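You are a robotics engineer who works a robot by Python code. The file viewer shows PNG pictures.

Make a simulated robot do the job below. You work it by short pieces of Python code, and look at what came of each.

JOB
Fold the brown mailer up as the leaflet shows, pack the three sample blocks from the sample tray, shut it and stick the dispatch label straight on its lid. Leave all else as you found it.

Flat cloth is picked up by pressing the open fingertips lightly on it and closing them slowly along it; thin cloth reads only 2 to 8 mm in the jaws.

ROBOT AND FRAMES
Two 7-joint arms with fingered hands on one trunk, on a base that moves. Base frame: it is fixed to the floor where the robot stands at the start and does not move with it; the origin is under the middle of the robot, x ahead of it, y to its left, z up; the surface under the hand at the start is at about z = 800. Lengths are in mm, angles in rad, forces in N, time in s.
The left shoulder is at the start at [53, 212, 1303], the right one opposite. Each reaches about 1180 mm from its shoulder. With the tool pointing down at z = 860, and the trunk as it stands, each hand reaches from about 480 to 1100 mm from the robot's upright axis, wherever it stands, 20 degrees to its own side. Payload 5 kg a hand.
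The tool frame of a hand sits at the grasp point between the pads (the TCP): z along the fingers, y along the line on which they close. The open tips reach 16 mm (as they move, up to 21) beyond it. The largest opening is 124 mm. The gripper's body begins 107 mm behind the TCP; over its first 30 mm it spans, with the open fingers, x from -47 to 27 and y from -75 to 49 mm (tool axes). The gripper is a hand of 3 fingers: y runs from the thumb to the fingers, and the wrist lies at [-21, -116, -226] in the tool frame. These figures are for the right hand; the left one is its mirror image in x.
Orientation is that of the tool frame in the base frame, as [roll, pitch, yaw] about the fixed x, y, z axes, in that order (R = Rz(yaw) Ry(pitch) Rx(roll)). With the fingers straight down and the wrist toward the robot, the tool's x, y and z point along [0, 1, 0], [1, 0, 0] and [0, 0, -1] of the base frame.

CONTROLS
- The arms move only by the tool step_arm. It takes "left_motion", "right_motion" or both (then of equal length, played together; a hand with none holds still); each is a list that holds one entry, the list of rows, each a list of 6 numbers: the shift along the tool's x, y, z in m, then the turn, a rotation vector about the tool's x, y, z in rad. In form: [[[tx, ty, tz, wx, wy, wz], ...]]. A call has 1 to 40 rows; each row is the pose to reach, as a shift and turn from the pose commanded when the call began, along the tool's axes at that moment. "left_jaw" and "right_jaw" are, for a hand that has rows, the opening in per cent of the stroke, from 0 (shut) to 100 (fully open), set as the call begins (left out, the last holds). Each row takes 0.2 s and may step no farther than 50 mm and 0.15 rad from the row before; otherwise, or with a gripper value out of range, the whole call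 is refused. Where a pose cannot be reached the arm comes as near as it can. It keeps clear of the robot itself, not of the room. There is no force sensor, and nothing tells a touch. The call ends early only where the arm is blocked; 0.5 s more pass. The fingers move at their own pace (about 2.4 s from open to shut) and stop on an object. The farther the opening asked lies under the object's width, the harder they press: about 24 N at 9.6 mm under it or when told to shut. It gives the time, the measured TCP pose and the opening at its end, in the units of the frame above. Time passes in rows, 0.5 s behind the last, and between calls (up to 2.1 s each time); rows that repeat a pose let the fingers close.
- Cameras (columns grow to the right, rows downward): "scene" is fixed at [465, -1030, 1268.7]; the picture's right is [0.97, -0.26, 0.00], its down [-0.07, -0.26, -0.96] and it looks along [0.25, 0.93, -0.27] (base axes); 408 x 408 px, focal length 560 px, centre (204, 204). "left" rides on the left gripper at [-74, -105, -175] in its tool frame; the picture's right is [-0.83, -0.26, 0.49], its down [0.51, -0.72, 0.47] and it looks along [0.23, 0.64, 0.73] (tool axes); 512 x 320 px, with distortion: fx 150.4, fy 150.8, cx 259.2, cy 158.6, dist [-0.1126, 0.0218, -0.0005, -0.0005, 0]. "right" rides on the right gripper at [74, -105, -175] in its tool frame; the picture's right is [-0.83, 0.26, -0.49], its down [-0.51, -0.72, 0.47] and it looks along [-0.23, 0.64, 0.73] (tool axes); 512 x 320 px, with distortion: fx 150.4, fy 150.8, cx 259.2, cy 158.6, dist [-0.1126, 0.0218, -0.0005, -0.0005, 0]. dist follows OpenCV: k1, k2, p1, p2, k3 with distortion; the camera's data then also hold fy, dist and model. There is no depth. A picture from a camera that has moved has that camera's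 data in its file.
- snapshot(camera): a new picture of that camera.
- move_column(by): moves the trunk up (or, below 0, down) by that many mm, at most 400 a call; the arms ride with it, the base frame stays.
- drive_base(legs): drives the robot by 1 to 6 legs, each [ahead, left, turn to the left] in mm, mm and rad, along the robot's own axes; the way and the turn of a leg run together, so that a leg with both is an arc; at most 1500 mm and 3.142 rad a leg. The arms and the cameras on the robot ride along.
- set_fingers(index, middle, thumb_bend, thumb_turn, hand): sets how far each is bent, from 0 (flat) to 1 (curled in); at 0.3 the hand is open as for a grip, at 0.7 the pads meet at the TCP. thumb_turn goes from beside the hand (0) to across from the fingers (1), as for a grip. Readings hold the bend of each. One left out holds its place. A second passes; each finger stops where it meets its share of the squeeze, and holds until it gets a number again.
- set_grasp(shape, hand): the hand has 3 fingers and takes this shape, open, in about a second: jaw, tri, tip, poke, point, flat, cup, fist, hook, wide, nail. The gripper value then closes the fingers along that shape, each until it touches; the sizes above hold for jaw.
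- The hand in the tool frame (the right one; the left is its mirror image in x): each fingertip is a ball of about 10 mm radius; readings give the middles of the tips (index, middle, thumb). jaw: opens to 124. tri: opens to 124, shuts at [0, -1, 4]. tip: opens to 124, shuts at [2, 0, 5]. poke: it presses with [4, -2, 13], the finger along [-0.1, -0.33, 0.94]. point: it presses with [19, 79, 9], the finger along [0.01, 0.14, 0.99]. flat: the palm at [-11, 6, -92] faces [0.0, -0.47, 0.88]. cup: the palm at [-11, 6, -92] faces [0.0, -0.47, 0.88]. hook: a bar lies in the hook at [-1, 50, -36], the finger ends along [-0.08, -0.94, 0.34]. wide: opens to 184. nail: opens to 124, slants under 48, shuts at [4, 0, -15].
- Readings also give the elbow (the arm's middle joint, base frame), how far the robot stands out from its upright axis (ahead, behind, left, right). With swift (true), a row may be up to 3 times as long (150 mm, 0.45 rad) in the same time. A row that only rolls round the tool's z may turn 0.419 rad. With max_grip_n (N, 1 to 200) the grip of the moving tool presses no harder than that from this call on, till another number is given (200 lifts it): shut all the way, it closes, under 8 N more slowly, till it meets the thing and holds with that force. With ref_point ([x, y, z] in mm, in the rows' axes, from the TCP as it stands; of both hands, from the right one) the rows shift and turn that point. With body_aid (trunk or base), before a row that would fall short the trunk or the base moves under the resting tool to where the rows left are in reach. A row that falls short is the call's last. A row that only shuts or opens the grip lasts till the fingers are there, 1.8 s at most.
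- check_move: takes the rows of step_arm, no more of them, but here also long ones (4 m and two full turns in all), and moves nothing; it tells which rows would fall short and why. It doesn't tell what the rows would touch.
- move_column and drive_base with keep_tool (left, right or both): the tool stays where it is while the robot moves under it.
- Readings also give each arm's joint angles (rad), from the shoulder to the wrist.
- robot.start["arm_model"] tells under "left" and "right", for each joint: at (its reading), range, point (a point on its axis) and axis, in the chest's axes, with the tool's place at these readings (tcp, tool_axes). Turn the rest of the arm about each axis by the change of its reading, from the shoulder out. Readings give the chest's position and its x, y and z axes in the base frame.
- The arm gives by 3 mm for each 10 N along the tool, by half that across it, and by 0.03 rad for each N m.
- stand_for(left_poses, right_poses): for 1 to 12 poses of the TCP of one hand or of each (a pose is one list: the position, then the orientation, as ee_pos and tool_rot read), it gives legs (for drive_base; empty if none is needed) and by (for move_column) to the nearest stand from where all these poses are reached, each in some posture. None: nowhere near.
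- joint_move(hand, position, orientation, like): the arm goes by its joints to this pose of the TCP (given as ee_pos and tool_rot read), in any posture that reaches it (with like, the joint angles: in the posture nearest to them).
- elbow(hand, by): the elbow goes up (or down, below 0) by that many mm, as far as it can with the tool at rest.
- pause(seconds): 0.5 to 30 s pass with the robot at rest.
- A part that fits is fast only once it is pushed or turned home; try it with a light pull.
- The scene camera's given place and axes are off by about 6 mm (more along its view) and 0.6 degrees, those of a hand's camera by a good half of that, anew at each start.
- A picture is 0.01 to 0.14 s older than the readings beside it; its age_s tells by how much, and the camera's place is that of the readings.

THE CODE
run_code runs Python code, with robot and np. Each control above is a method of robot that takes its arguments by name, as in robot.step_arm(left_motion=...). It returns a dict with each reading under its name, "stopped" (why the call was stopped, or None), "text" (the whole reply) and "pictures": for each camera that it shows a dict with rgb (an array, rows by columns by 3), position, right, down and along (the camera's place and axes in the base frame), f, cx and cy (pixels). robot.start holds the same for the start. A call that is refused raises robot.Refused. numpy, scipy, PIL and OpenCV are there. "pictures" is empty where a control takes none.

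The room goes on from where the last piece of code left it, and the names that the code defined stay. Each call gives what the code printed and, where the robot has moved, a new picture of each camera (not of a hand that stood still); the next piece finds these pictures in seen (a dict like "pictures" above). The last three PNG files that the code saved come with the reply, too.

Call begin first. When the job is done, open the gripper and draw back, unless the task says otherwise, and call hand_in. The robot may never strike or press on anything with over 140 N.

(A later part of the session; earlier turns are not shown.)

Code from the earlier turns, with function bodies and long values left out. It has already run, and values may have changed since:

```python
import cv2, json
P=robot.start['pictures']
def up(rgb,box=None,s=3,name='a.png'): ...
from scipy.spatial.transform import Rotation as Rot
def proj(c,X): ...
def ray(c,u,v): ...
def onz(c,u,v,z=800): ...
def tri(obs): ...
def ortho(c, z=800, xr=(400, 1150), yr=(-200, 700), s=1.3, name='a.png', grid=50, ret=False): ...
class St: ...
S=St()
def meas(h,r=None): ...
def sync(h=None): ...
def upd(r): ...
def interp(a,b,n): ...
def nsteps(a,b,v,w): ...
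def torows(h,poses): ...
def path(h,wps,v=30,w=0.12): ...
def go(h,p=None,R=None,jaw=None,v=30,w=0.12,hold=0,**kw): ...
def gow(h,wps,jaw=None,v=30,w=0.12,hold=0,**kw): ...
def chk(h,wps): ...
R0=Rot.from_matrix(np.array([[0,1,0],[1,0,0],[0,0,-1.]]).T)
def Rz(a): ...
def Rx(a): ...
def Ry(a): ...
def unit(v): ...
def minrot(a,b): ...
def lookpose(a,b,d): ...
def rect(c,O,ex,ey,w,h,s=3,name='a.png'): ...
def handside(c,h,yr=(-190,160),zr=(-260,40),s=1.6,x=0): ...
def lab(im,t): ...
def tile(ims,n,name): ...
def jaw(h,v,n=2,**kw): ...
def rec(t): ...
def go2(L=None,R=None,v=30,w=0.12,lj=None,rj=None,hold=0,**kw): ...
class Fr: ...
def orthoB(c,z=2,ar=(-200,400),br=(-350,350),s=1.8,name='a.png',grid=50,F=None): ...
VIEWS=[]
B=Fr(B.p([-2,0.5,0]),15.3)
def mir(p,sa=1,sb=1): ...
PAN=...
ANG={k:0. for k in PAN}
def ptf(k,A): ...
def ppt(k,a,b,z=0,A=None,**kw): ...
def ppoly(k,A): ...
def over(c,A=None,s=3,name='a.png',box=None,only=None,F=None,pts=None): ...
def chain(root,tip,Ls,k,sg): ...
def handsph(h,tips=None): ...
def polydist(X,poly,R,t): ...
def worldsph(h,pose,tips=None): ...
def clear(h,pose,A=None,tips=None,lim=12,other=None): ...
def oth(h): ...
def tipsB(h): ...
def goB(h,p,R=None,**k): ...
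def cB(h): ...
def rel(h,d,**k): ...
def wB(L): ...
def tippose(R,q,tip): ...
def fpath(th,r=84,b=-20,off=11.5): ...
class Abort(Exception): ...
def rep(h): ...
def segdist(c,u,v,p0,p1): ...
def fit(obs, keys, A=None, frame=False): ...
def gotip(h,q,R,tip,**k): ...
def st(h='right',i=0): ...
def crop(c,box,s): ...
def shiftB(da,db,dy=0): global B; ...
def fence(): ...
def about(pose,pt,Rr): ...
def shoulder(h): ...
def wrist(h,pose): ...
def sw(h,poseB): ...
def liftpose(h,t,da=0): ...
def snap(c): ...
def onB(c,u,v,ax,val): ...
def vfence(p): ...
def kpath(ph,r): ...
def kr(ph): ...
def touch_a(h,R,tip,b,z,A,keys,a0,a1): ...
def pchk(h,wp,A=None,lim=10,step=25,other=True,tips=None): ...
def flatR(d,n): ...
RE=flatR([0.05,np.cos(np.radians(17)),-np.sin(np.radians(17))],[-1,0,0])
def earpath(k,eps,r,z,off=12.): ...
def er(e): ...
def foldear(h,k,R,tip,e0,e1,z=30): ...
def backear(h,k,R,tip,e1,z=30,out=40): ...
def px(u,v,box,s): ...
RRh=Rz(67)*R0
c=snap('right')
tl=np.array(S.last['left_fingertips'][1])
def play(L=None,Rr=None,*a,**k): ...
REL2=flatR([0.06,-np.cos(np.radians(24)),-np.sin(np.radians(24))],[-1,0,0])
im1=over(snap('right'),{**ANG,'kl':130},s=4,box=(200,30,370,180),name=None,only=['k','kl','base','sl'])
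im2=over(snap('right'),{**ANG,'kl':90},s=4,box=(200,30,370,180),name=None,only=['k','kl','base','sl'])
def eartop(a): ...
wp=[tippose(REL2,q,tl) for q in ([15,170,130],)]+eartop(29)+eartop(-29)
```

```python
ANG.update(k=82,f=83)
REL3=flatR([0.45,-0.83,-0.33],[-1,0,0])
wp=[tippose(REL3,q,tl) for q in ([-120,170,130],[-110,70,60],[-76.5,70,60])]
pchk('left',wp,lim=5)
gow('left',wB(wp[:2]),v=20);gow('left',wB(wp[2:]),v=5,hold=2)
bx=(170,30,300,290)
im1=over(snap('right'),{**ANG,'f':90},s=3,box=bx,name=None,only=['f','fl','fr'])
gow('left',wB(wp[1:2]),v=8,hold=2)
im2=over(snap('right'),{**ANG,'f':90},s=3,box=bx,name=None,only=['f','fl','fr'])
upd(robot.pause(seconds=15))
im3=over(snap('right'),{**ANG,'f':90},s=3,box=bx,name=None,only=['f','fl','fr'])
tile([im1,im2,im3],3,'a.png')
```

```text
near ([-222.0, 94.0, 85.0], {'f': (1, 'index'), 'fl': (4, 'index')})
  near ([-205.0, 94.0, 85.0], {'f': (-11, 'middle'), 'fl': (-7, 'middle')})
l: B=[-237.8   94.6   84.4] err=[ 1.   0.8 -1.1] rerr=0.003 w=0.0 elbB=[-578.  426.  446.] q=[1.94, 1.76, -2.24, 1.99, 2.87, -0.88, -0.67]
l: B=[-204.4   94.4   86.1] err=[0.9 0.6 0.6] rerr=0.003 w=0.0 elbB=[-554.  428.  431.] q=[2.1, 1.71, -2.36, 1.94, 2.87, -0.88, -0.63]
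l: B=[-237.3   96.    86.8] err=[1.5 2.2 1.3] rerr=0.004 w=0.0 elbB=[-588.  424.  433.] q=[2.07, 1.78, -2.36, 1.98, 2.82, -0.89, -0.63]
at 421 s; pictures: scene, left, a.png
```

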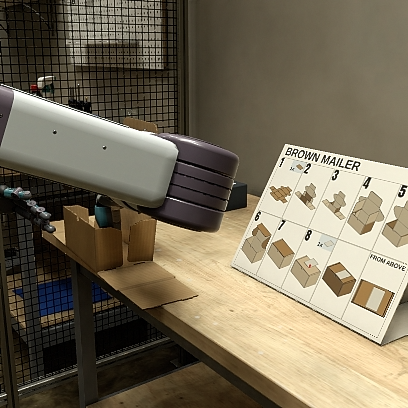

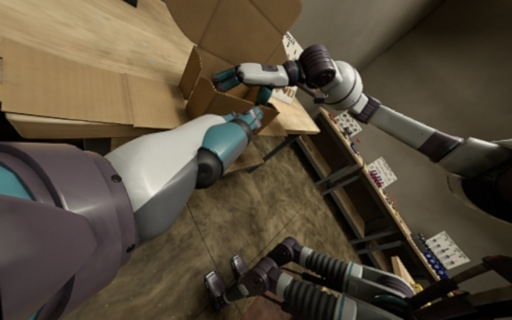

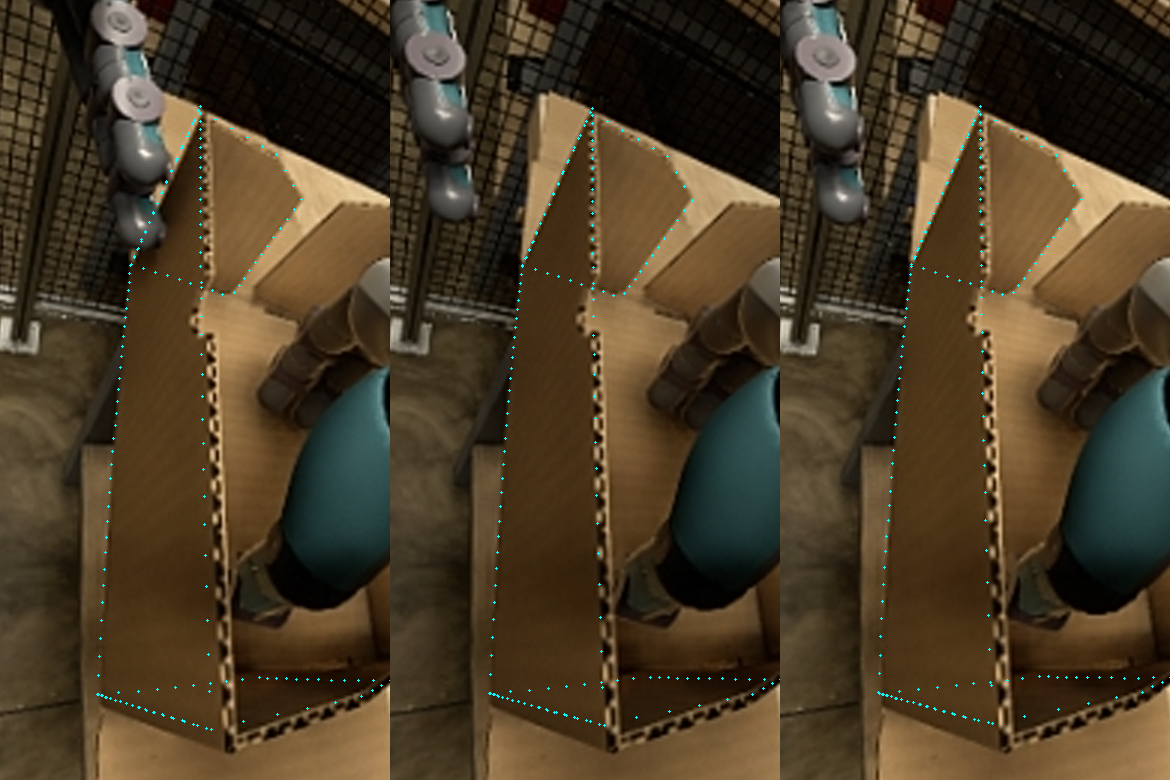

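```python
ANG['f']=90.5
QN=[0.45,0.85,0.2,2.0,0.9,-1.45,0.1]
def jm(h,p,R,like=None):
    pw,Rw=B.pose(p,R);r=upd(robot.joint_move(hand=h,position=list(map(float,pw)),orientation=list(map(float,Rw.as_euler('xyz'))),like=like or QN))
    S.cmd[h]=(pw,Rw);print(r['stopped'],rep(h))
    if r['stopped'] or np.linalg.norm(meas(h)[0]-pw)>8: sync(h);raise Abort('joint move')
    sync(h)
wp=[([3,-20,170],RRh),([-20,-200,180],RRh),([-130,-300,170],Rz(40)*R0)]
pchk('right',wp);gow('right',wB(wp),v=25)
upd(robot.set_grasp(shape='jaw',hand='left'))
gow('left',wB([([-230,110,230],cB('left')[1])]),v=25)
jm('left',[-130,200,260],Rz(-30)*R0);print(fence())
upd(robot.set_grasp(shape='flat',hand='right'))
c=snap('left');over(c,s=3,box=(200,0,512,320),name='a.png')
```

```text
Traceback (most recent call last):
  File "code66", line 10, in <module>
    pchk('right',wp);gow('right',wB(wp),v=25)
                     ~~~^^^^^^^^^^^^^^^^^^^^^
  File "code4", line 68, in gow
    return play(L=Q,lj=jaw,**kw) if h=='left' else play(Rr=Q,rj=jaw,**kw)
                                                   ~~~~^^^^^^^^^^^^^^^^^^
  File "code61", line 7, in play
    r=_play(L,Rr,*a,**k)
  File "code17", line 19, in play
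    if 'every row is in reach' not in t: raise Abort('CHECK: '+t)
                                         ^^^^^^^^^^^^^^^^^^^^^^^^
Abort: CHECK: right hand would fall short: row 21 (row 21: joint 4 at its end (1 is at the shoulder); short by 10.0 mm and 0.035 rad; the last pose is in reach with the trunk moved by 50.0 mm; with body_aid the robot looks for a place from which the rows are in reach)
right fingertips at the last pose, as now bent (base frame): [[553.0, -22.0, 967.0], [573.0, -36.0, 967.0], [501.0, -114.0, 969.0]]
at 421 s; pictures: scene
```

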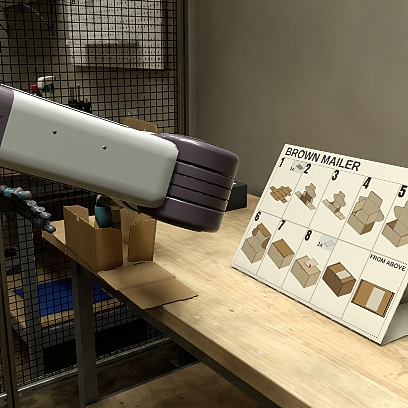

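```python
wp=[([3,-20,170],RRh),([-20,-200,180],RRh),([-70,-300,130],Rz(40)*R0)]
pchk('right',wp);gow('right',wB(wp),v=25)
upd(robot.set_grasp(shape='jaw',hand='left'))
gow('left',wB([([-200,120,200],cB('left')[1])]),v=25)
jm('left',[-90,200,220],Rz(-30)*R0);print(fence())
upd(robot.set_grasp(shape='flat',hand='right'))
c=snap('left');over(c,s=3,box=(200,0,512,320),name='a.png')
```

```text
r: B=[ -70.1 -299.4  132.3] err=[-0.1  0.6  2.3] rerr=0.005 w=83.2 elbB=[-230. -829.  359.] q=[1.68, 0.89, -1.51, 2.38, 0.8, -1.13, 0.88]
l: B=[-198.8  122.   198.8] err=[ 1.2  2.  -1.2] rerr=0.005 w=118.9 elbB=[-620.  417.  438.] q=[2.07, 1.86, -2.06, 2.01, 2.72, -1.03, -0.31]
None l: B=[-89.3 201.1 220.2] err=[0.7 1.1 0.2] rerr=0.005 w=118.9 elbB=[-578.  395.  295.] q=[-0.07, 1.14, 0.72, 2.21, 1.46, -1.29, -0.15]
181
at 436 s; pictures: scene, right, left, a.png
```

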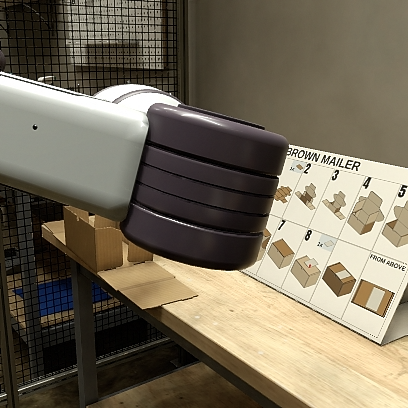

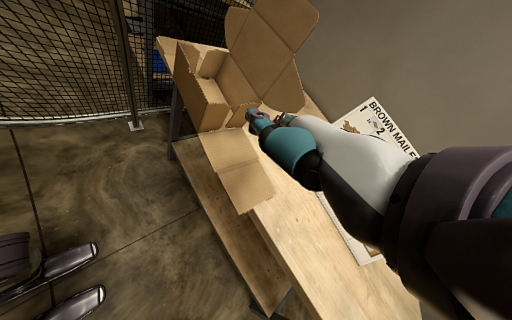

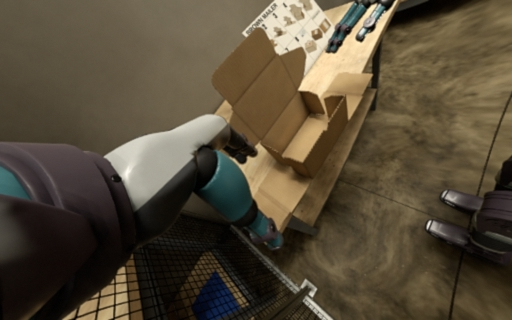

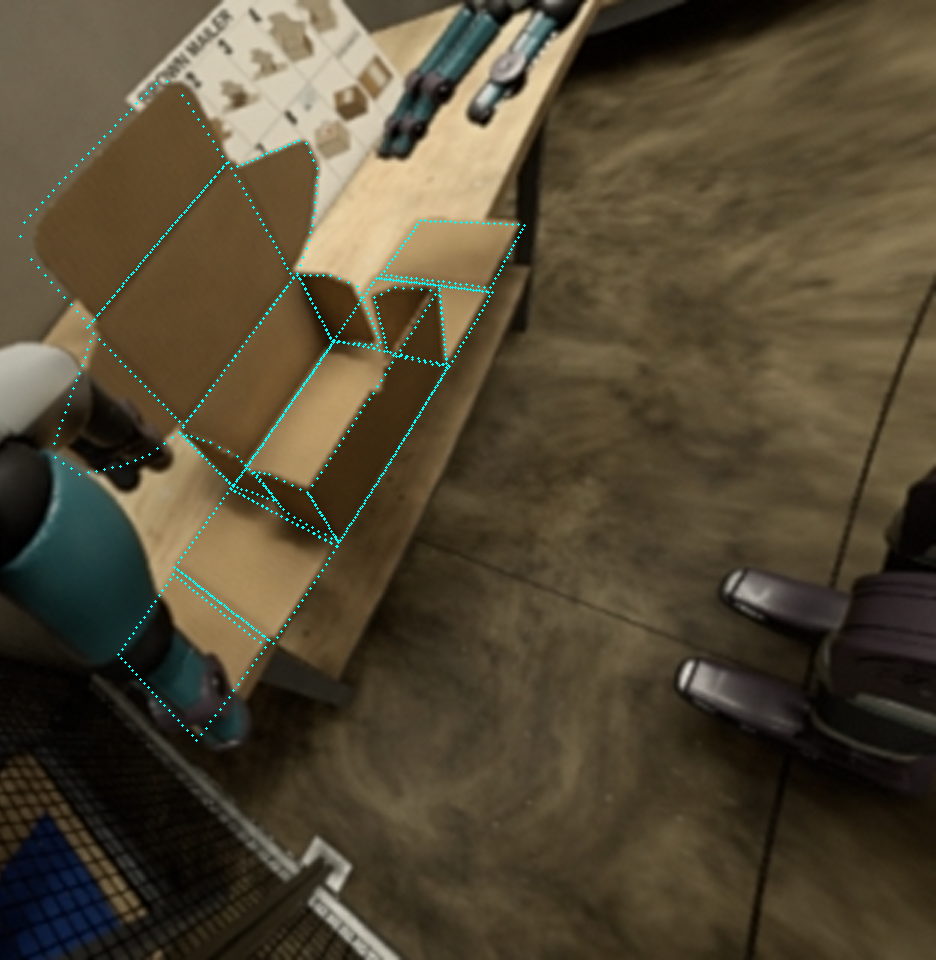

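```python
def jawtips(h,w):
    m=1 if h=='right' else -1;return [[8.5*m,w/2+10,4.5],[-15.5*m,w/2+10,5],[0,-w/2-10.5,3]]
def mind(h,poseB,tips,As,keys):
    W,r,nm=worldsph(h,B.pose(*poseB),tips);X=B.i(W)
    return min((polydist(X,PAN[k][3],*ptf(k,A))-r-1).min() for A in As for k in keys)
def spine(A,s_,al,be): return {**A,'s'+s_:al,'p'+s_:be/2,'i'+s_:be/2}
res=[]
for w in (0,15,30,45):
  for yaw in (-20,-35,-50,-65):
    for a in (-10,0,10):
      for b in (50,58,66):
        for lean in (0,-10):
            R=Rx(lean)*Rz(yaw)*R0;T=jawtips('left',w)
            d1=mind('left',([a,b,18],R),T,[ANG],['f','k','lid','dl','fl','kl']);d2=mind('left',([a,b,18],R),T,[spine(ANG,'r',90,be) for be in (75,90,105,120)],['ir'])
            res.append((round(min(d1,d2-4),1),w,yaw,a,b,lean,round(d1),round(d2)))
for w in (0,15,30,45): print(sorted([x for x in res if x[1]==w],reverse=True)[:3])
for v in(-350,-250,-150,0,250): print(B.i([588*.9397-v*.342,588*.342+v*.9397,800]).round())
```

```text
[(np.float64(7.8), 0, -35, 0, 58, 0, 9, 12), (np.float64(7.1), 0, -20, 0, 66, 0, 7, 28), (np.float64(7.1), 0, -20, 0, 58, 0, 7, 20)]
[(np.float64(5.7), 15, -35, 0, 58, 0, 6, 11), (np.float64(2.4), 15, -20, 0, 66, 0, 2, 28), (np.float64(2.4), 15, -20, 0, 58, 0, 2, 20)]
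[(np.float64(1.6), 30, -35, 0, 58, 0, 2, 10), (np.float64(-0.2), 30, -35, 0, 50, -10, 0, 10), (np.float64(-2.3), 30, -20, 0, 58, -10, -2, 30)]
[(np.float64(-1.5), 45, -35, 0, 50, -10, -1, 7), (np.float64(-2.0), 45, -35, 0, 58, 0, -2, 7), (np.float64(-3.9), 45, -35, 0, 50, 0, -2, 0)]
[  -9. -394.    0.]
[ -17. -295.    0.]
[ -24. -195.    0.]
[-35. -45.   0.]
[-53. 204.   0.]
at 436 s; pictures: none, as the robot has not moved
```

```python
RL=Rz(-35)*R0
jaw('left',10,10)
wp=[([-10,70,170],RL),([0,58,150],RL),([0,58,32],RL)]
pchk('left',wp,lim=4);gow('left',wB(wp),v=20);goB('left',[0,58,12.5],RL,v=5);print(tipsB('left').round(1))
tm=np.array(S.last['right_fingertips'][1]);print(tm)
RA=flatR([np.cos(np.radians(40)),np.sin(np.radians(40)),-0.12],[0,0,-1])
wp=[tippose(RA,q,tm) for q in ([-60,-340,90],[-100,-345,30],[-100,-335,-22],[-45,-288,-22])]
pchk('right',wp,lim=8);print([sw('right',w_) for w_ in wp]);print(chk('right',wB(wp)))
def wingR(al):
    t=np.clip((al-15)/60,0,1);return RA*Rot.from_rotvec((RA.inv()*RE).as_rotvec()*t)
def wingtip(s_,al,be,a,r=78,off=11.5):
    sg=1 if s_=='l' else -1;return ppt('i'+s_,a,sg*(216.5+r),-off,A=spine(ANG,s_,al,be))
for al in (0,15,30,45,60,75,90):
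    w_=tippose(wingR(al),wingtip('r',al,0,np.interp(al,[10,50],[-45,-15])),tm);print(al,w_[0].round(),sw('right',w_),clear('right',B.pose(*w_),spine(ANG,'r',al,0),lim=25,other=oth('right')))
```

```text
l: B=[ 0.1 59.  30.5] err=[ 0.1  1.  -1.5] rerr=0.001 w=12.2 elbB=[-335.  387.  521.] q=[-0.65, 1.94, 0.48, 2.09, 0.92, -0.34, 0.65]
l: B=[ 0.4 56.7 19.2] err=[ 0.4 -1.3  6.7] rerr=0.003 w=12.2 elbB=[-330.  384.  516.] q=[-0.7, 1.95, 0.51, 2.07, 0.88, -0.34, 0.69]
[[  8.6  41.   13.8]
 [ 22.6  60.1  14.3]
 [-13.7  67.   14.7]]
[-15.5 131.  -23.8]
  near ([-149.0, -355.0, -112.0], {'ir': (8, 'middle')})
  near ([-130.0, -339.0, -112.0], {'ir': (-3, 'middle')})
[416, 448, 493, 513]
every row is in reach
right fingertips at the last pose, as now bent (base frame): [[575.0, -30.0, 778.0], [609.0, -36.0, 780.0], [514.0, -56.0, 776.0]]
0 [-130. -346. -100.] 504 {'ir': (-11, 'middle'), 'table': (18, 'middle')}
15 [-126. -342.  -51.] 464 {'ir': (-10, 'middle')}
30 [-138. -324.   23.] 426 {'ir': (-7, 'index')}
45 [-139. -300.   98.] 441 {'ir': (-1, 'index')}
60 [-134. -272.  165.] 485 {'ir': (-4, 'index')}
75 [-120. -240.  218.] 543 {'ir': (1, 'middle')}
90 [-120. -192.  227.] 542 {'ir': (0, 'middle')}
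at 445 s; pictures: scene, left
```

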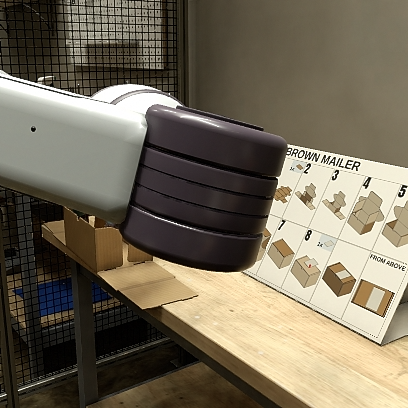

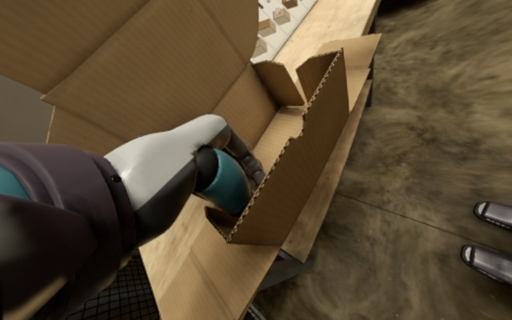

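```python
_chain=chain
def chain(root,tip,Ls,k,sg): return _chain(root,tip,[58,36,21] if Ls[0]==60 else Ls,k,sg)
wp=[tippose(RA,q,tm) for q in ([-60,-345,90],[-105,-350,30],[-105,-335,-26],[-45,-290,-26])]
gow('right',wB(wp[:3]),v=25);gow('right',wB(wp[3:]),v=12)
def wingwp(al): return tippose(wingR(al),wingtip('r',al,0,np.interp(al,[10,50],[-45,-15]),r=np.interp(al,[0,90],[78,66])),tm)
gow('right',wB([wingwp(al) for al in range(0,46,5)]),v=18)
over(snap('left'),spine(ANG,'r',45,0),s=3,box=(230,0,420,260),name='a.png',only=['base','sr','pr','ir','fr','kr'])
```

```text
r: B=[-189.9 -387.  -113.2] err=[ 0.4 -0.8  2.7] rerr=0.002 w=119.1 elbB=[-487. -897.  244.] q=[0.64, 1.14, -1.33, 2.17, -1.19, -0.49, 1.88]
r: B=[-130.4 -342.9 -112.9] err=[-0.2 -1.6  3. ] rerr=0.001 w=119.1 elbB=[-442. -864.  205.] q=[0.77, 1.02, -1.36, 2.12, -0.94, -0.48, 1.68]
r: B=[-138.4 -297.    96. ] err=[ 0.7 -1.3  2.5] rerr=0.002 w=119.1 elbB=[-289. -888.  426.] q=[1.92, 1.08, -2.1, 2.3, 0.76, -0.14, 1.21]
at 455 s; pictures: scene, right, a.png
```

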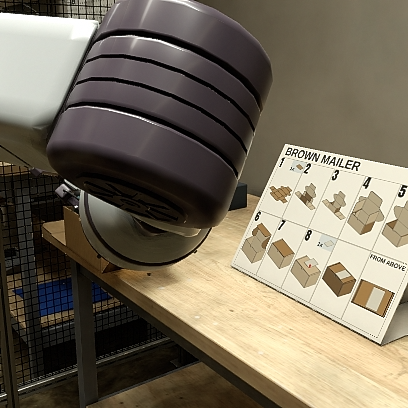

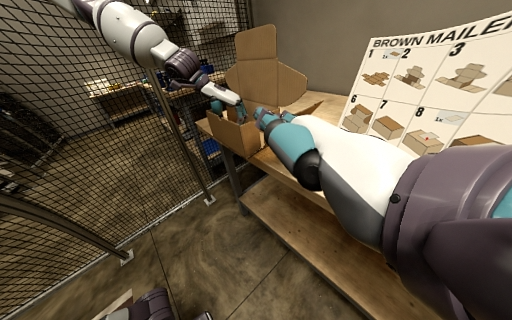

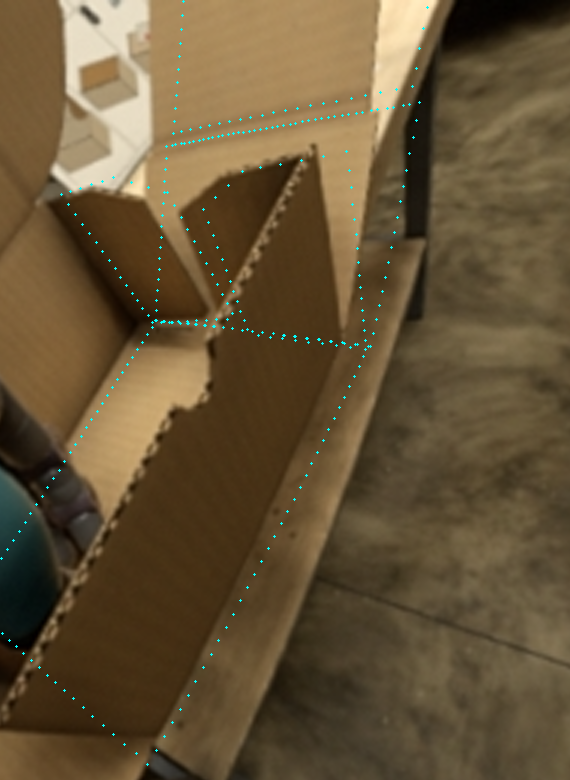

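```python
cl=S.pics['left'];bx=(230,0)
A=spine(ANG,'r',45,0)
A,F=fit([(cl,*px(343,340,bx,3),'base',(-66,-107)),(cl,*px(140,322,bx,3),'base',(66,-103)),(cl,*px(158,738,bx,3),'base',(-66,105)),(cl,*px(315,148,bx,3),'f',(-167.5,-103.5)),(cl,*px(148,148,bx,3),'sr',(67,-210)),(cl,*px(378,110,bx,3),'sr',(-67,-210)),(cl,*px(50,198,bx,3),'k',(167.5,-103.5))],['f','k','sr'],A,frame=True)
```

```text
{'f': 90.0, 'k': 85.9, 'sr': 42.8, 'da': 8.1, 'db': -2.2, 'dyaw': 3.0} res [ 0.3 -1.8 -1.   1.  -1.7  1.6 -0.4 -2.3 -0.3  2.1  1.  -1.3 -0.5 -1.3]
at 455 s; pictures: none, as the robot has not moved
```

```python
shiftB(8,-1,3);ANG.update(k=85,f=90)
T=tipsB('right');print(T.round());af=T[1,0]
def wingwp(al,be=0): return tippose(wingR(al),wingtip('r',al,be,af,r=np.interp(al,[0,90],[78,66])),tm)
gow('right',wB([wingwp(al) for al in range(50,86,5)]),v=18)
over(snap('left'),spine(ANG,'r',83,6),s=3,box=(200,0,420,260),name='a.png',only=['base','sr','pr','ir','fr','kr','f'])
over(snap('right'),spine(ANG,'r',83,6),s=3,box=(130,0,390,260),name='b.png')
```

```text
[[ -64. -233.  148.]
 [ -34. -245.  129.]
 [-115. -255.  183.]]
r: B=[-138.1 -211.3  215.3] err=[ 1.3 -3.9  1.1] rerr=0.043 w=119.1 elbB=[-207. -760.  544.] q=[2.32, 0.69, -2.4, 2.05, 0.4, 0.58, 2.47]
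at 459 s; pictures: scene, right, a.png, b.png
```

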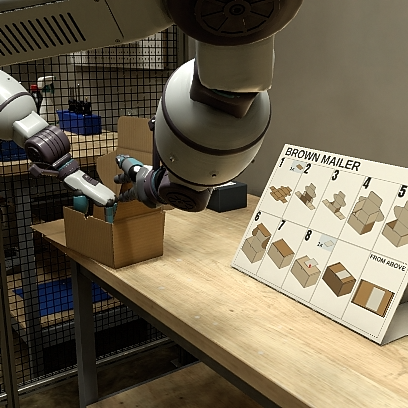

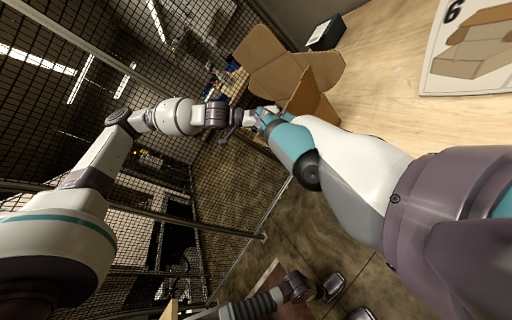

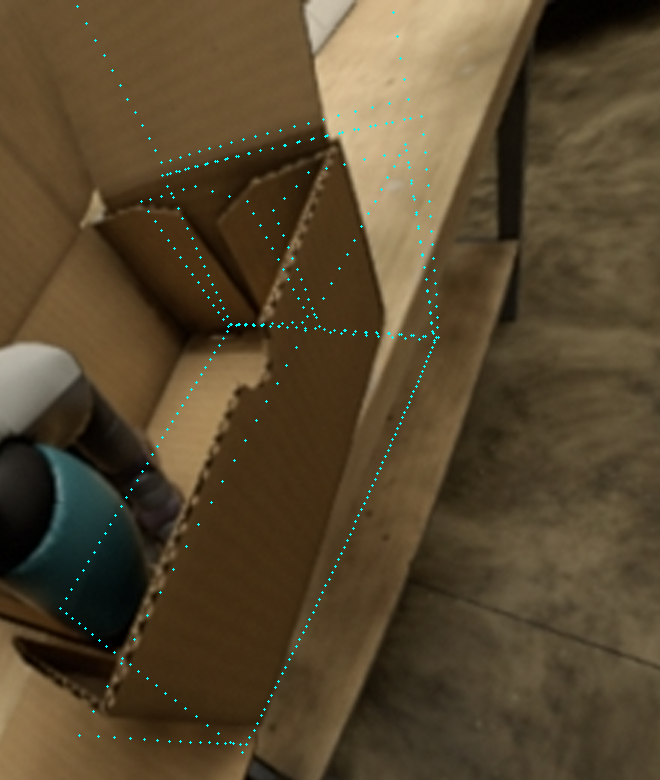

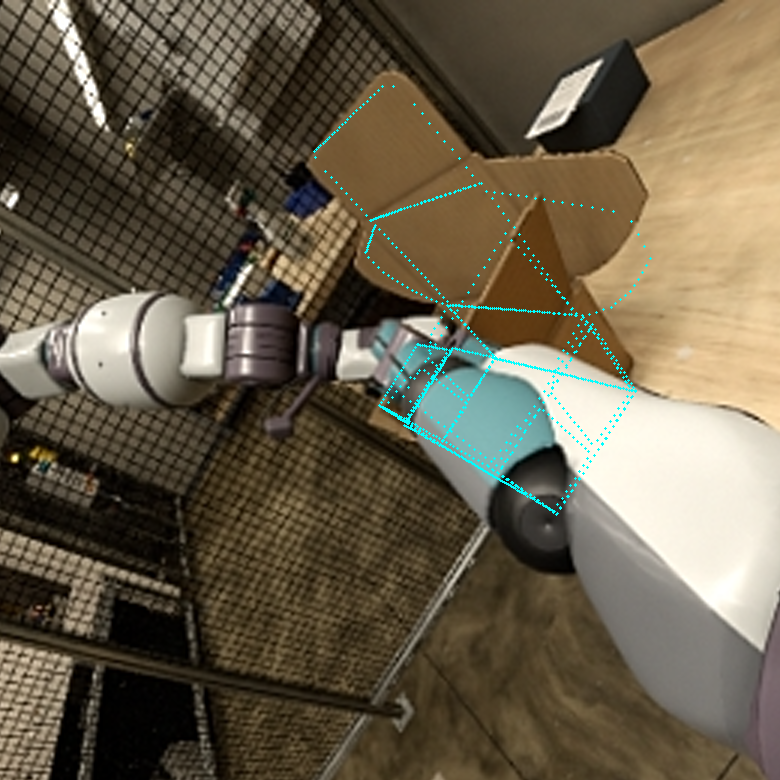

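```python
p,R=cB('right')
gow('right',wB([(p+[5,-50,0],R),(p+[15,-150,-10],R)]),v=12)
print(rep('right'))
gow('right',wB([([-10,-300,190],Rx(35)*Rz(90)*R0)]),v=20)
upd(robot.set_grasp(shape='jaw',hand='right'));upd(robot.pause(seconds=1))
cl=snap('left');up(cl['rgb'],(190,0,420,270),4,'a.png')
cr=snap('right');up(cr['rgb'],(120,0,350,270),4,'b.png')
```

```text
r: B=[-124.7 -358.   206.5] err=[-0.2 -0.6  2.3] rerr=0.005 w=0.0 elbB=[-297. -842.  511.] q=[2.28, 0.96, -2.38, 1.92, 0.06, 0.87, 2.65]
r: B=[-124.7 -358.   206.5] err=[-0.2 -0.6  2.3] rerr=0.005 w=0.0 elbB=[-297. -842.  511.] q=[2.28, 0.96, -2.38, 1.92, 0.06, 0.87, 2.65]
r: B=[ -10.8 -300.9  192. ] err=[-0.8 -0.9  2. ] rerr=0.001 w=0.0 elbB=[-276. -831.  445.] q=[2.04, 0.94, -1.89, 1.9, -0.23, 0.64, 1.49]
at 469 s; pictures: scene, right, a.png, b.png
```

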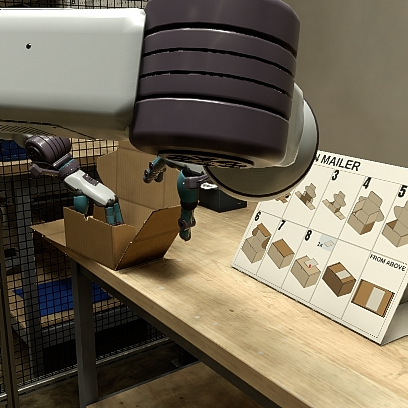

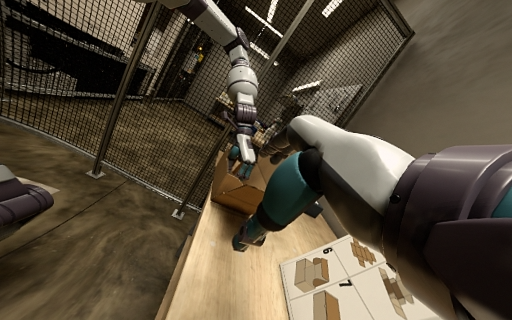

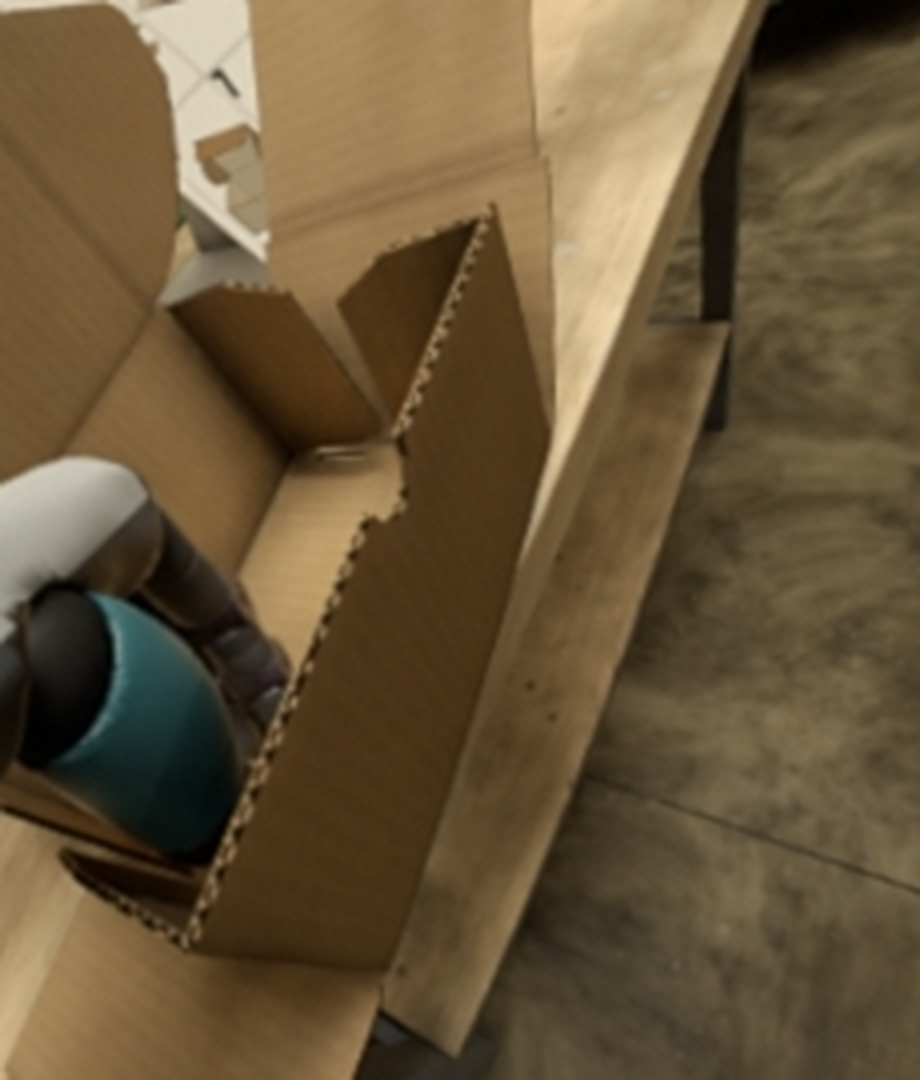

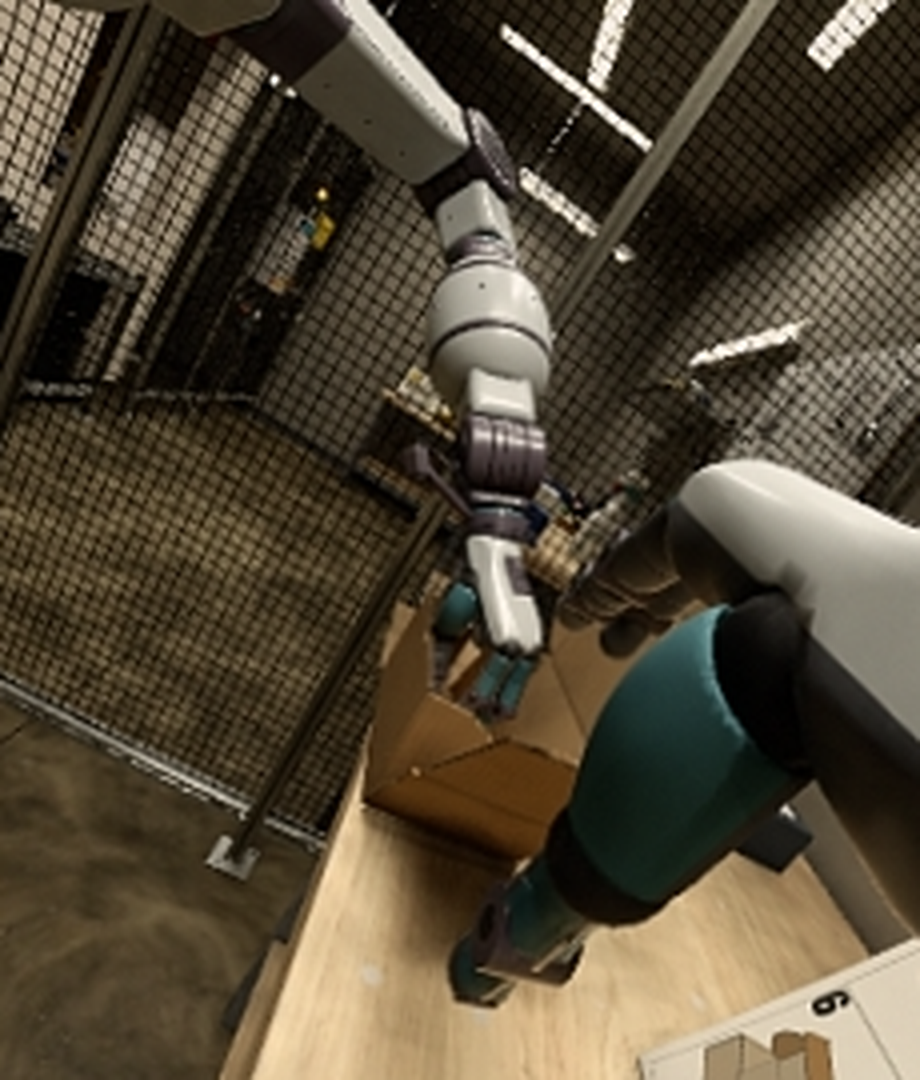

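```python
bx=(190,0);bR=(120,0)
obs=[(cl,*px(492,205,bx,4),'f',(-167.5,-103.5)),(cl,*px(548,432,bx,4),'base',(-66,-107)),(cl,*px(388,968,bx,4),'base',(-66,104)),(cl,*px(188,945,bx,4),'f',(-167.5,103.5)),
(cl,*px(293,455,bx,4),'base',(66,-103)),(cl,*px(165,302,bx,4),'k',(167.5,-101)),(cl,*px(548,157,bx,4),'sr',(-67,-210)),(cl,*px(268,232,bx,4),'sr',(67,-210)),
(cr,*px(362,803,bR,4),'base',(-66,-107)),(cr,*px(497,742,bR,4),'ir',(-60.5,-317))]
A,F=fit(obs,['f','k','sr','ir'],spine(ANG,'r',50,0),frame=True)
over(cl,A,s=3,box=(190,0,420,270),name='a.png',F=F);over(snap('scene'),A,s=4,box=(20,130,220,290),name='b.png',F=F)
```

```text
{'f': 89.5, 'k': 84.3, 'sr': 51.8, 'ir': -4.7, 'da': 12.3, 'db': 2.4, 'dyaw': 8.2} res [ 0.8 -1.3  1.6  0.7 -0.6  0.8 -1.   0.2  0.7 -0.2 -0.  -0.1  0.9 -1.8
 -0.1  1.5  0.7  0.1  3.1  0.9]
at 471 s; pictures: a.png, b.png
```

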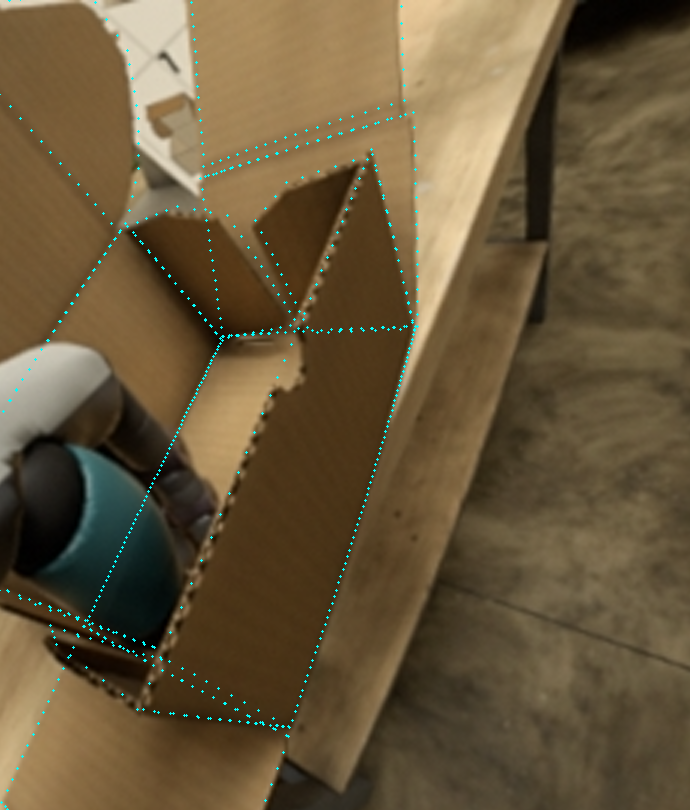

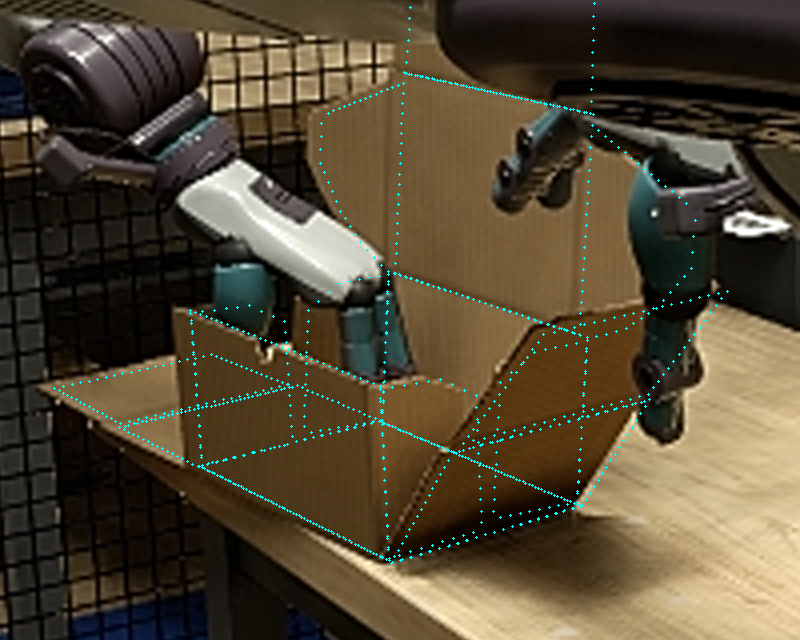

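```python
ALL=[('right',P['right']),('left',P['left'])]+[('right',v) for v in VIEWS]
_snap2=snap
def snap(c):
    q=_snap2(c)
    if c!='scene': ALL.append((c,q))
    return q
def tipcirc(c,h,tips,box,s=8):
    im=crop(c,box,s).copy();m=1 if h=='right' else -1
    Rt=np.array({'right':[[-.83,.26,-.49],[-.51,-.72,.47],[-.23,.64,.73]],'left':[[-.83,-.26,.49],[.51,-.72,.47],[.23,.64,.73]]}[h])
    return im
ims=[]
for h,bx_ in (('right',(220,120,320,270)),('left',(200,120,300,270))):
    c=P[h];p,R=meas(h,robot.start);im=crop(c,bx_,6).copy()
    for t in robot.start[h+'_fingertips']:
        X=R.apply(t)+p;d=unit(X-c['position']);e1=unit(np.cross(d,[0,0,1.]));e2=np.cross(d,e1)
        for a in np.linspace(0,6.28,24):
            u=(proj(c,X+10*(np.cos(a)*e1+np.sin(a)*e2))-bx_[:2])*6;cv2.circle(im,(int(u[0]),int(u[1])),1,(0,255,255),-1)
    ims.append(im)
tile(ims,2,'a.png')
```

```text
at 471 s; pictures: a.png
```

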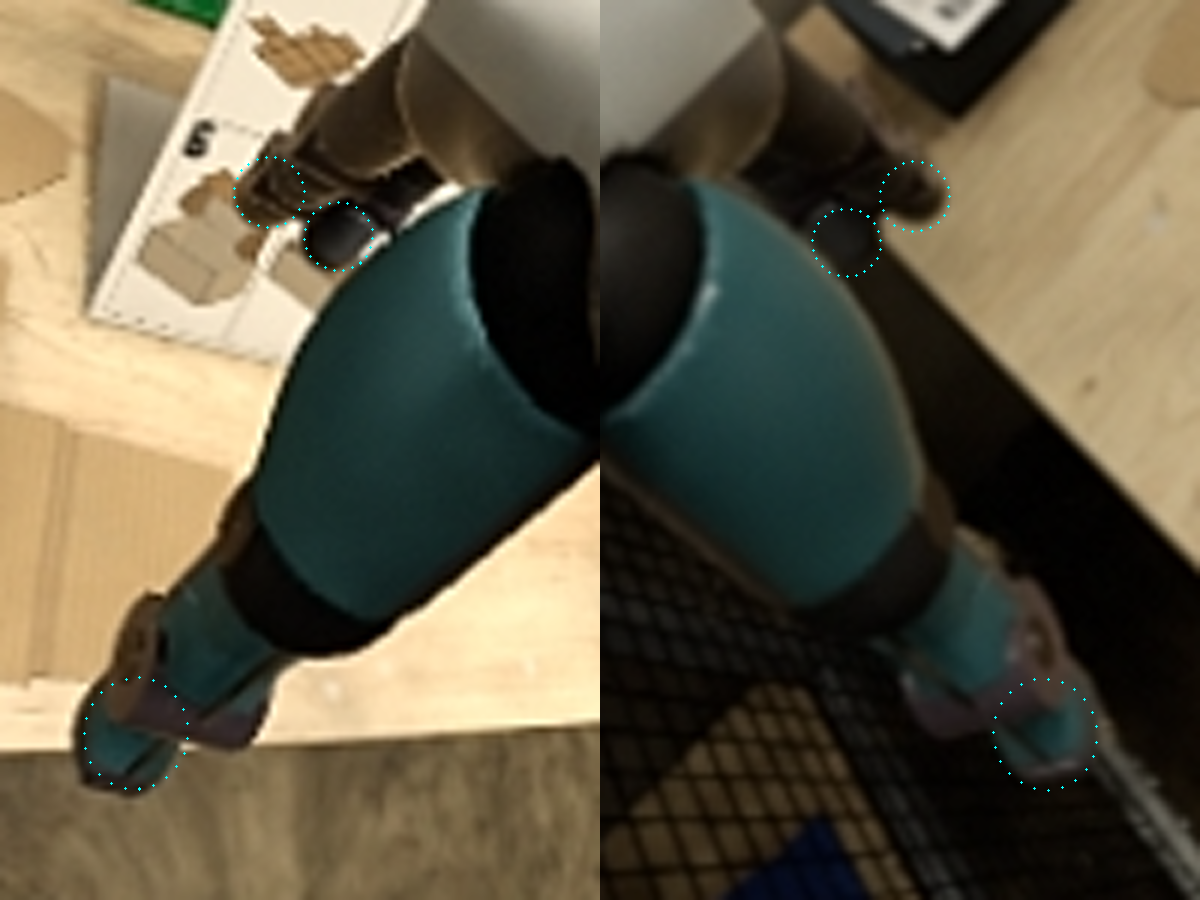

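```python
_snap3=snap
def snap(c):
    q=_snap3(c)
    if c=='right': q['cx']-=0.8
    if c=='left': q['cy']-=1.3
    if c=='scene': q['cx']-=2.5;q['cy']-=0.5
    return q
B=F;ANG.update(f=89.5,k=84.3,sr=52,pr=-2,ir=-2,kr=93)
print('holder',tipsB('left').round())
def rollpose(s_,al,be,D,rf,a0,psi=None,gap=0.):
    sg=1 if s_=='l' else -1
    Fp=ppt('i'+s_,0,sg*(216.5+rf),-11.5,A=spine(ANG,s_,al,be));fb,fz=-sg*Fp[1],Fp[2]   # fb grows inward
    if psi is None: psi=np.degrees(np.arccos(min(1,(fb+118.5+gap)/D)))
    c_,s2=np.cos(np.radians(psi)),np.sin(np.radians(psi))
    mb,mz=fb-D/2*c_-4*s2,fz-D/2*s2+4*c_
    return (np.array([a0,-sg*mb,mz]),Rx(-sg*psi)*Rz(-sg*90)*R0),psi
STEPS=[(52,-4,95,65,45),(62,0,95,65,45),(72,3,95,65,45),(82,6,95,65,43),(90,10,95,65,42),(90,28,95,65,41),(90,45,95,64,40),(90,60,95,63,38),(90,75,95,62,None),(90,90,95,62,None),(90,105,91,62,None),(90,120,83,61,None),(90,135,72,60,None),(90,147,61,60,None),(90,158,50.5,60,None),(90,168,41,60,None),(90,176,33.5,60,None)]
for al,be,D,rf,psi in STEPS:
    w_,ps=rollpose('r',al,be,D,rf,-12,psi)
    print(al,be,D,round(ps),w_[0].round(),sw('right',w_),clear('right',B.pose(*w_),spine(ANG,'r',al,be),tips=jawtips('right',D-20.5),lim=9,other=oth('right')),clear('left',meas('left'),spine(ANG,'r',al,be),lim=12).get('ir'))
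```

```text
holder [[ -3.  38.  15.]
 [ 15.  54.  15.]
 [-18.  68.  16.]]
52 -4 95 45 [ -12. -263.   97.] 713 {'ir': (-10, 'middle')} None
62 0 95 45 [ -12. -235.  119.] 699 {'ir': (-10, 'index')} None
72 3 95 45 [ -12. -205.  134.] 690 {'ir': (-6, 'index')} None
82 6 95 43 [ -12. -173.  145.] 680 {'ir': (-2, 'middle')} None
90 10 95 42 [ -12. -144.  148.] 676 {'ir': (0, 'middle')} None
90 28 95 41 [ -12. -124.  145.] 675 {'ir': (0, 'middle')} None
90 45 95 40 [ -12. -106.  136.] 677 {'ir': (0, 'middle')} None
90 60 95 38 [-12. -95. 125.] 678 {'ir': (-1, 'middle')} None
90 75 95 40 [-12. -85. 109.] 688 {'fr': (5, 'thumb'), 'sr': (1, 'thumb'), 'ir': (-1, 'middle')} None
90 90 95 35 [-12. -82.  96.] 685 {'fr': (5, 'thumb'), 'sr': (1, 'thumb'), 'ir': (0, 'middle')} (4, 'index')
90 105 91 29 [-12. -81.  84.] 683 {'fr': (5, 'thumb'), 'sr': (1, 'thumb'), 'ir': (0, 'middle')} (5, 'index')
90 120 83 24 [-12. -82.  73.] 682 {'fr': (5, 'thumb'), 'sr': (1, 'thumb'), 'ir': (0, 'middle')} None
90 135 72 19 [-12. -86.  64.] 681 {'fr': (5, 'thumb'), 'sr': (1, 'thumb'), 'ir': (0, 'middle')} None
90 147 61 10 [-12. -89.  60.] 678 {'fr': (4, 'thumb'), 'sr': (1, 'thumb'), 'ir': (0, 'middle')} None
90 158 50.5 0 [-12. -93.  58.] 680 {'fr': (4, 'thumb'), 'sr': (0, 'thumb'), 'ir': (0, 'middle')} None
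90 168 41 0 [-12. -97.  52.] 680 {'fr': (4, 'thumb'), 'sr': (0, 'thumb'), 'ir': (0, 'middle')} None
90 176 33.5 0 [ -12. -102.   49.] 680 {'fr': (4, 'thumb'), 'kr': (5, 'middle'), 'sr': (1, 'thumb'), 'ir': (0, 'middle')} None
at 471 s; pictures: none, as the robot has not moved
```

```python
RL=Rz(-30)*R0
p,R=cB('left');goB('left',[p[0],p[1],28],R,v=8,quiet=True)
print(clear('left',B.pose([-2,61,18],RL),lim=12),clear('left',B.pose([-2,61,18],RL),spine(ANG,'r',90,97),lim=25).get('ir'))
goB('left',[-2,61,28],RL,v=8,quiet=True);goB('left',[-2,61,10.5],RL,v=5)
def jp(D): return float(np.clip((D-20.5)/123.7*100,0,100))
w0,_=rollpose('r',52,-4,95,65,-5,45)
wp=[([-30,-400,170],w0[1]),(w0[0]+[0,-75,0],w0[1]),(w0[0]+[0,-20,-5],w0[1])]
jaw('right',jp(95),4)
pchk('right',wp,lim=10)
gow('right',wB(wp),v=20)
gow('right',wB([rollpose('r',al,be,D,rf,-5,psi)[0] for al,be,D,rf,psi in STEPS[:7]]),v=10)
over(snap('left'),spine(ANG,'r',90,45),s=3,box=(190,0,420,270),name='a.png');over(snap('scene'),spine(ANG,'r',90,45),s=4,box=(20,130,220,290),name='b.png')
```

```text
{'base': (1, 'index'), 'f': (7, 'thumb'), 'k': (9, 'middle'), 'fl': (8, 'thumb'), 'table': (3, 'index')} (17, 'index')
l: B=[-2.4 59.4 19.5] err=[-0.4 -1.6  9. ] rerr=0.008 w=11.6 elbB=[-280.  456.  482.] q=[-0.76, 1.89, 0.64, 2.15, 0.65, -0.58, 1.1]
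  near ([-5.0, -283.0, 92.0], {'ir': (1, 'middle')})
r: B=[  -5.1 -284.4   96.3] err=[-0.1 -1.4  4.3] rerr=0.004 w=74.3 elbB=[-334. -724.  348.] q=[1.76, 0.73, -1.78, 1.49, -0.07, 0.96, 1.19]
r: B=[  -4.  -107.5  137.3] err=[ 1.  -1.1  1.4] rerr=0.003 w=74.2 elbB=[-263. -655.  378.] q=[1.87, 0.52, -1.82, 1.62, -0.1, 0.62, 1.34]
at 489 s; pictures: scene, right, left, a.png, b.png
```

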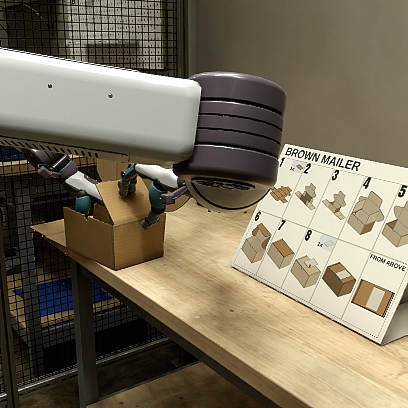

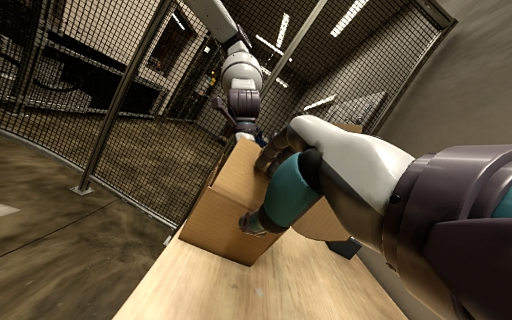

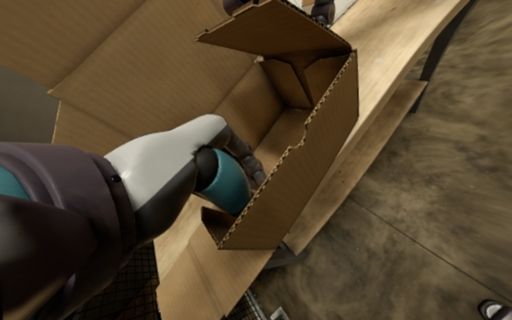

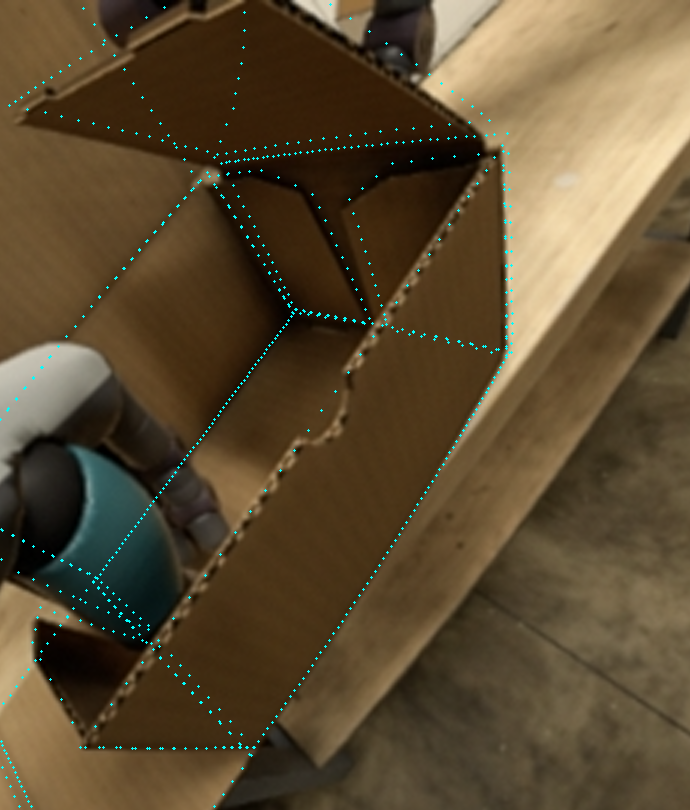

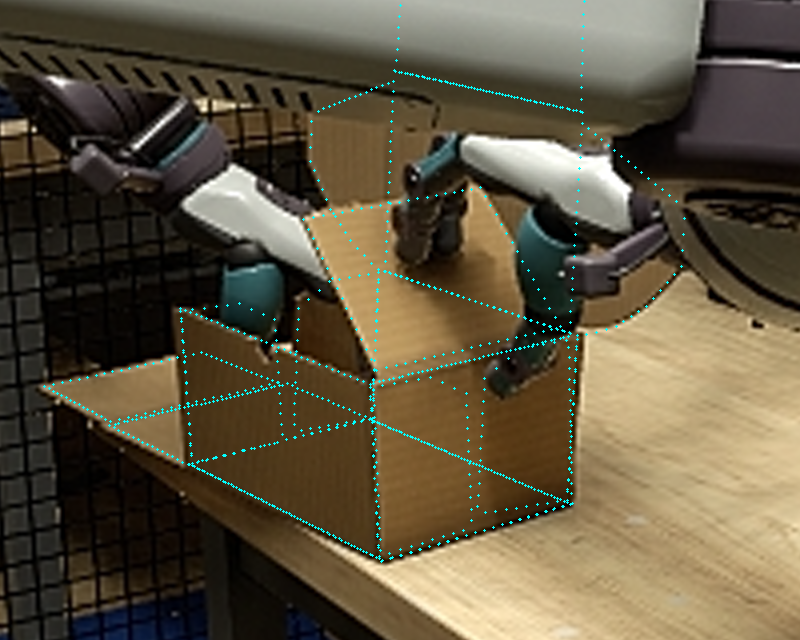

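```python
def rollrun(h,s_,steps,a0,gap=0.,**k):
    for al,be,D,rf,psi in steps:
        w_,_=rollpose(s_,al,be,D,rf,a0,psi,gap)
        goB(h,*w_,jaw=jp(D),v=7,w=0.06,quiet=True,**k)
    print(rep(h),tipsB(h).round())
rollrun('right','r',STEPS[7:12],-5,gap=-1)
over(snap('left'),spine(ANG,'r',90,120),s=3,box=(190,0,420,270),name='a.png',only=['sr','pr','ir','base','f'])
```

```text
r: B=[ -4.  -84.3  74.9] err=[ 1.  -2.5  2.7] rerr=0.006 w=58.0 elbB=[-219. -601.  424.] q=[2.0, 0.38, -2.03, 1.6, -0.2, 0.49, 1.47] [[ -12.  -49.   87.]
 [  10.  -46.   87.]
 [  -4. -118.   54.]]
at 494 s; pictures: scene, right, a.png
```

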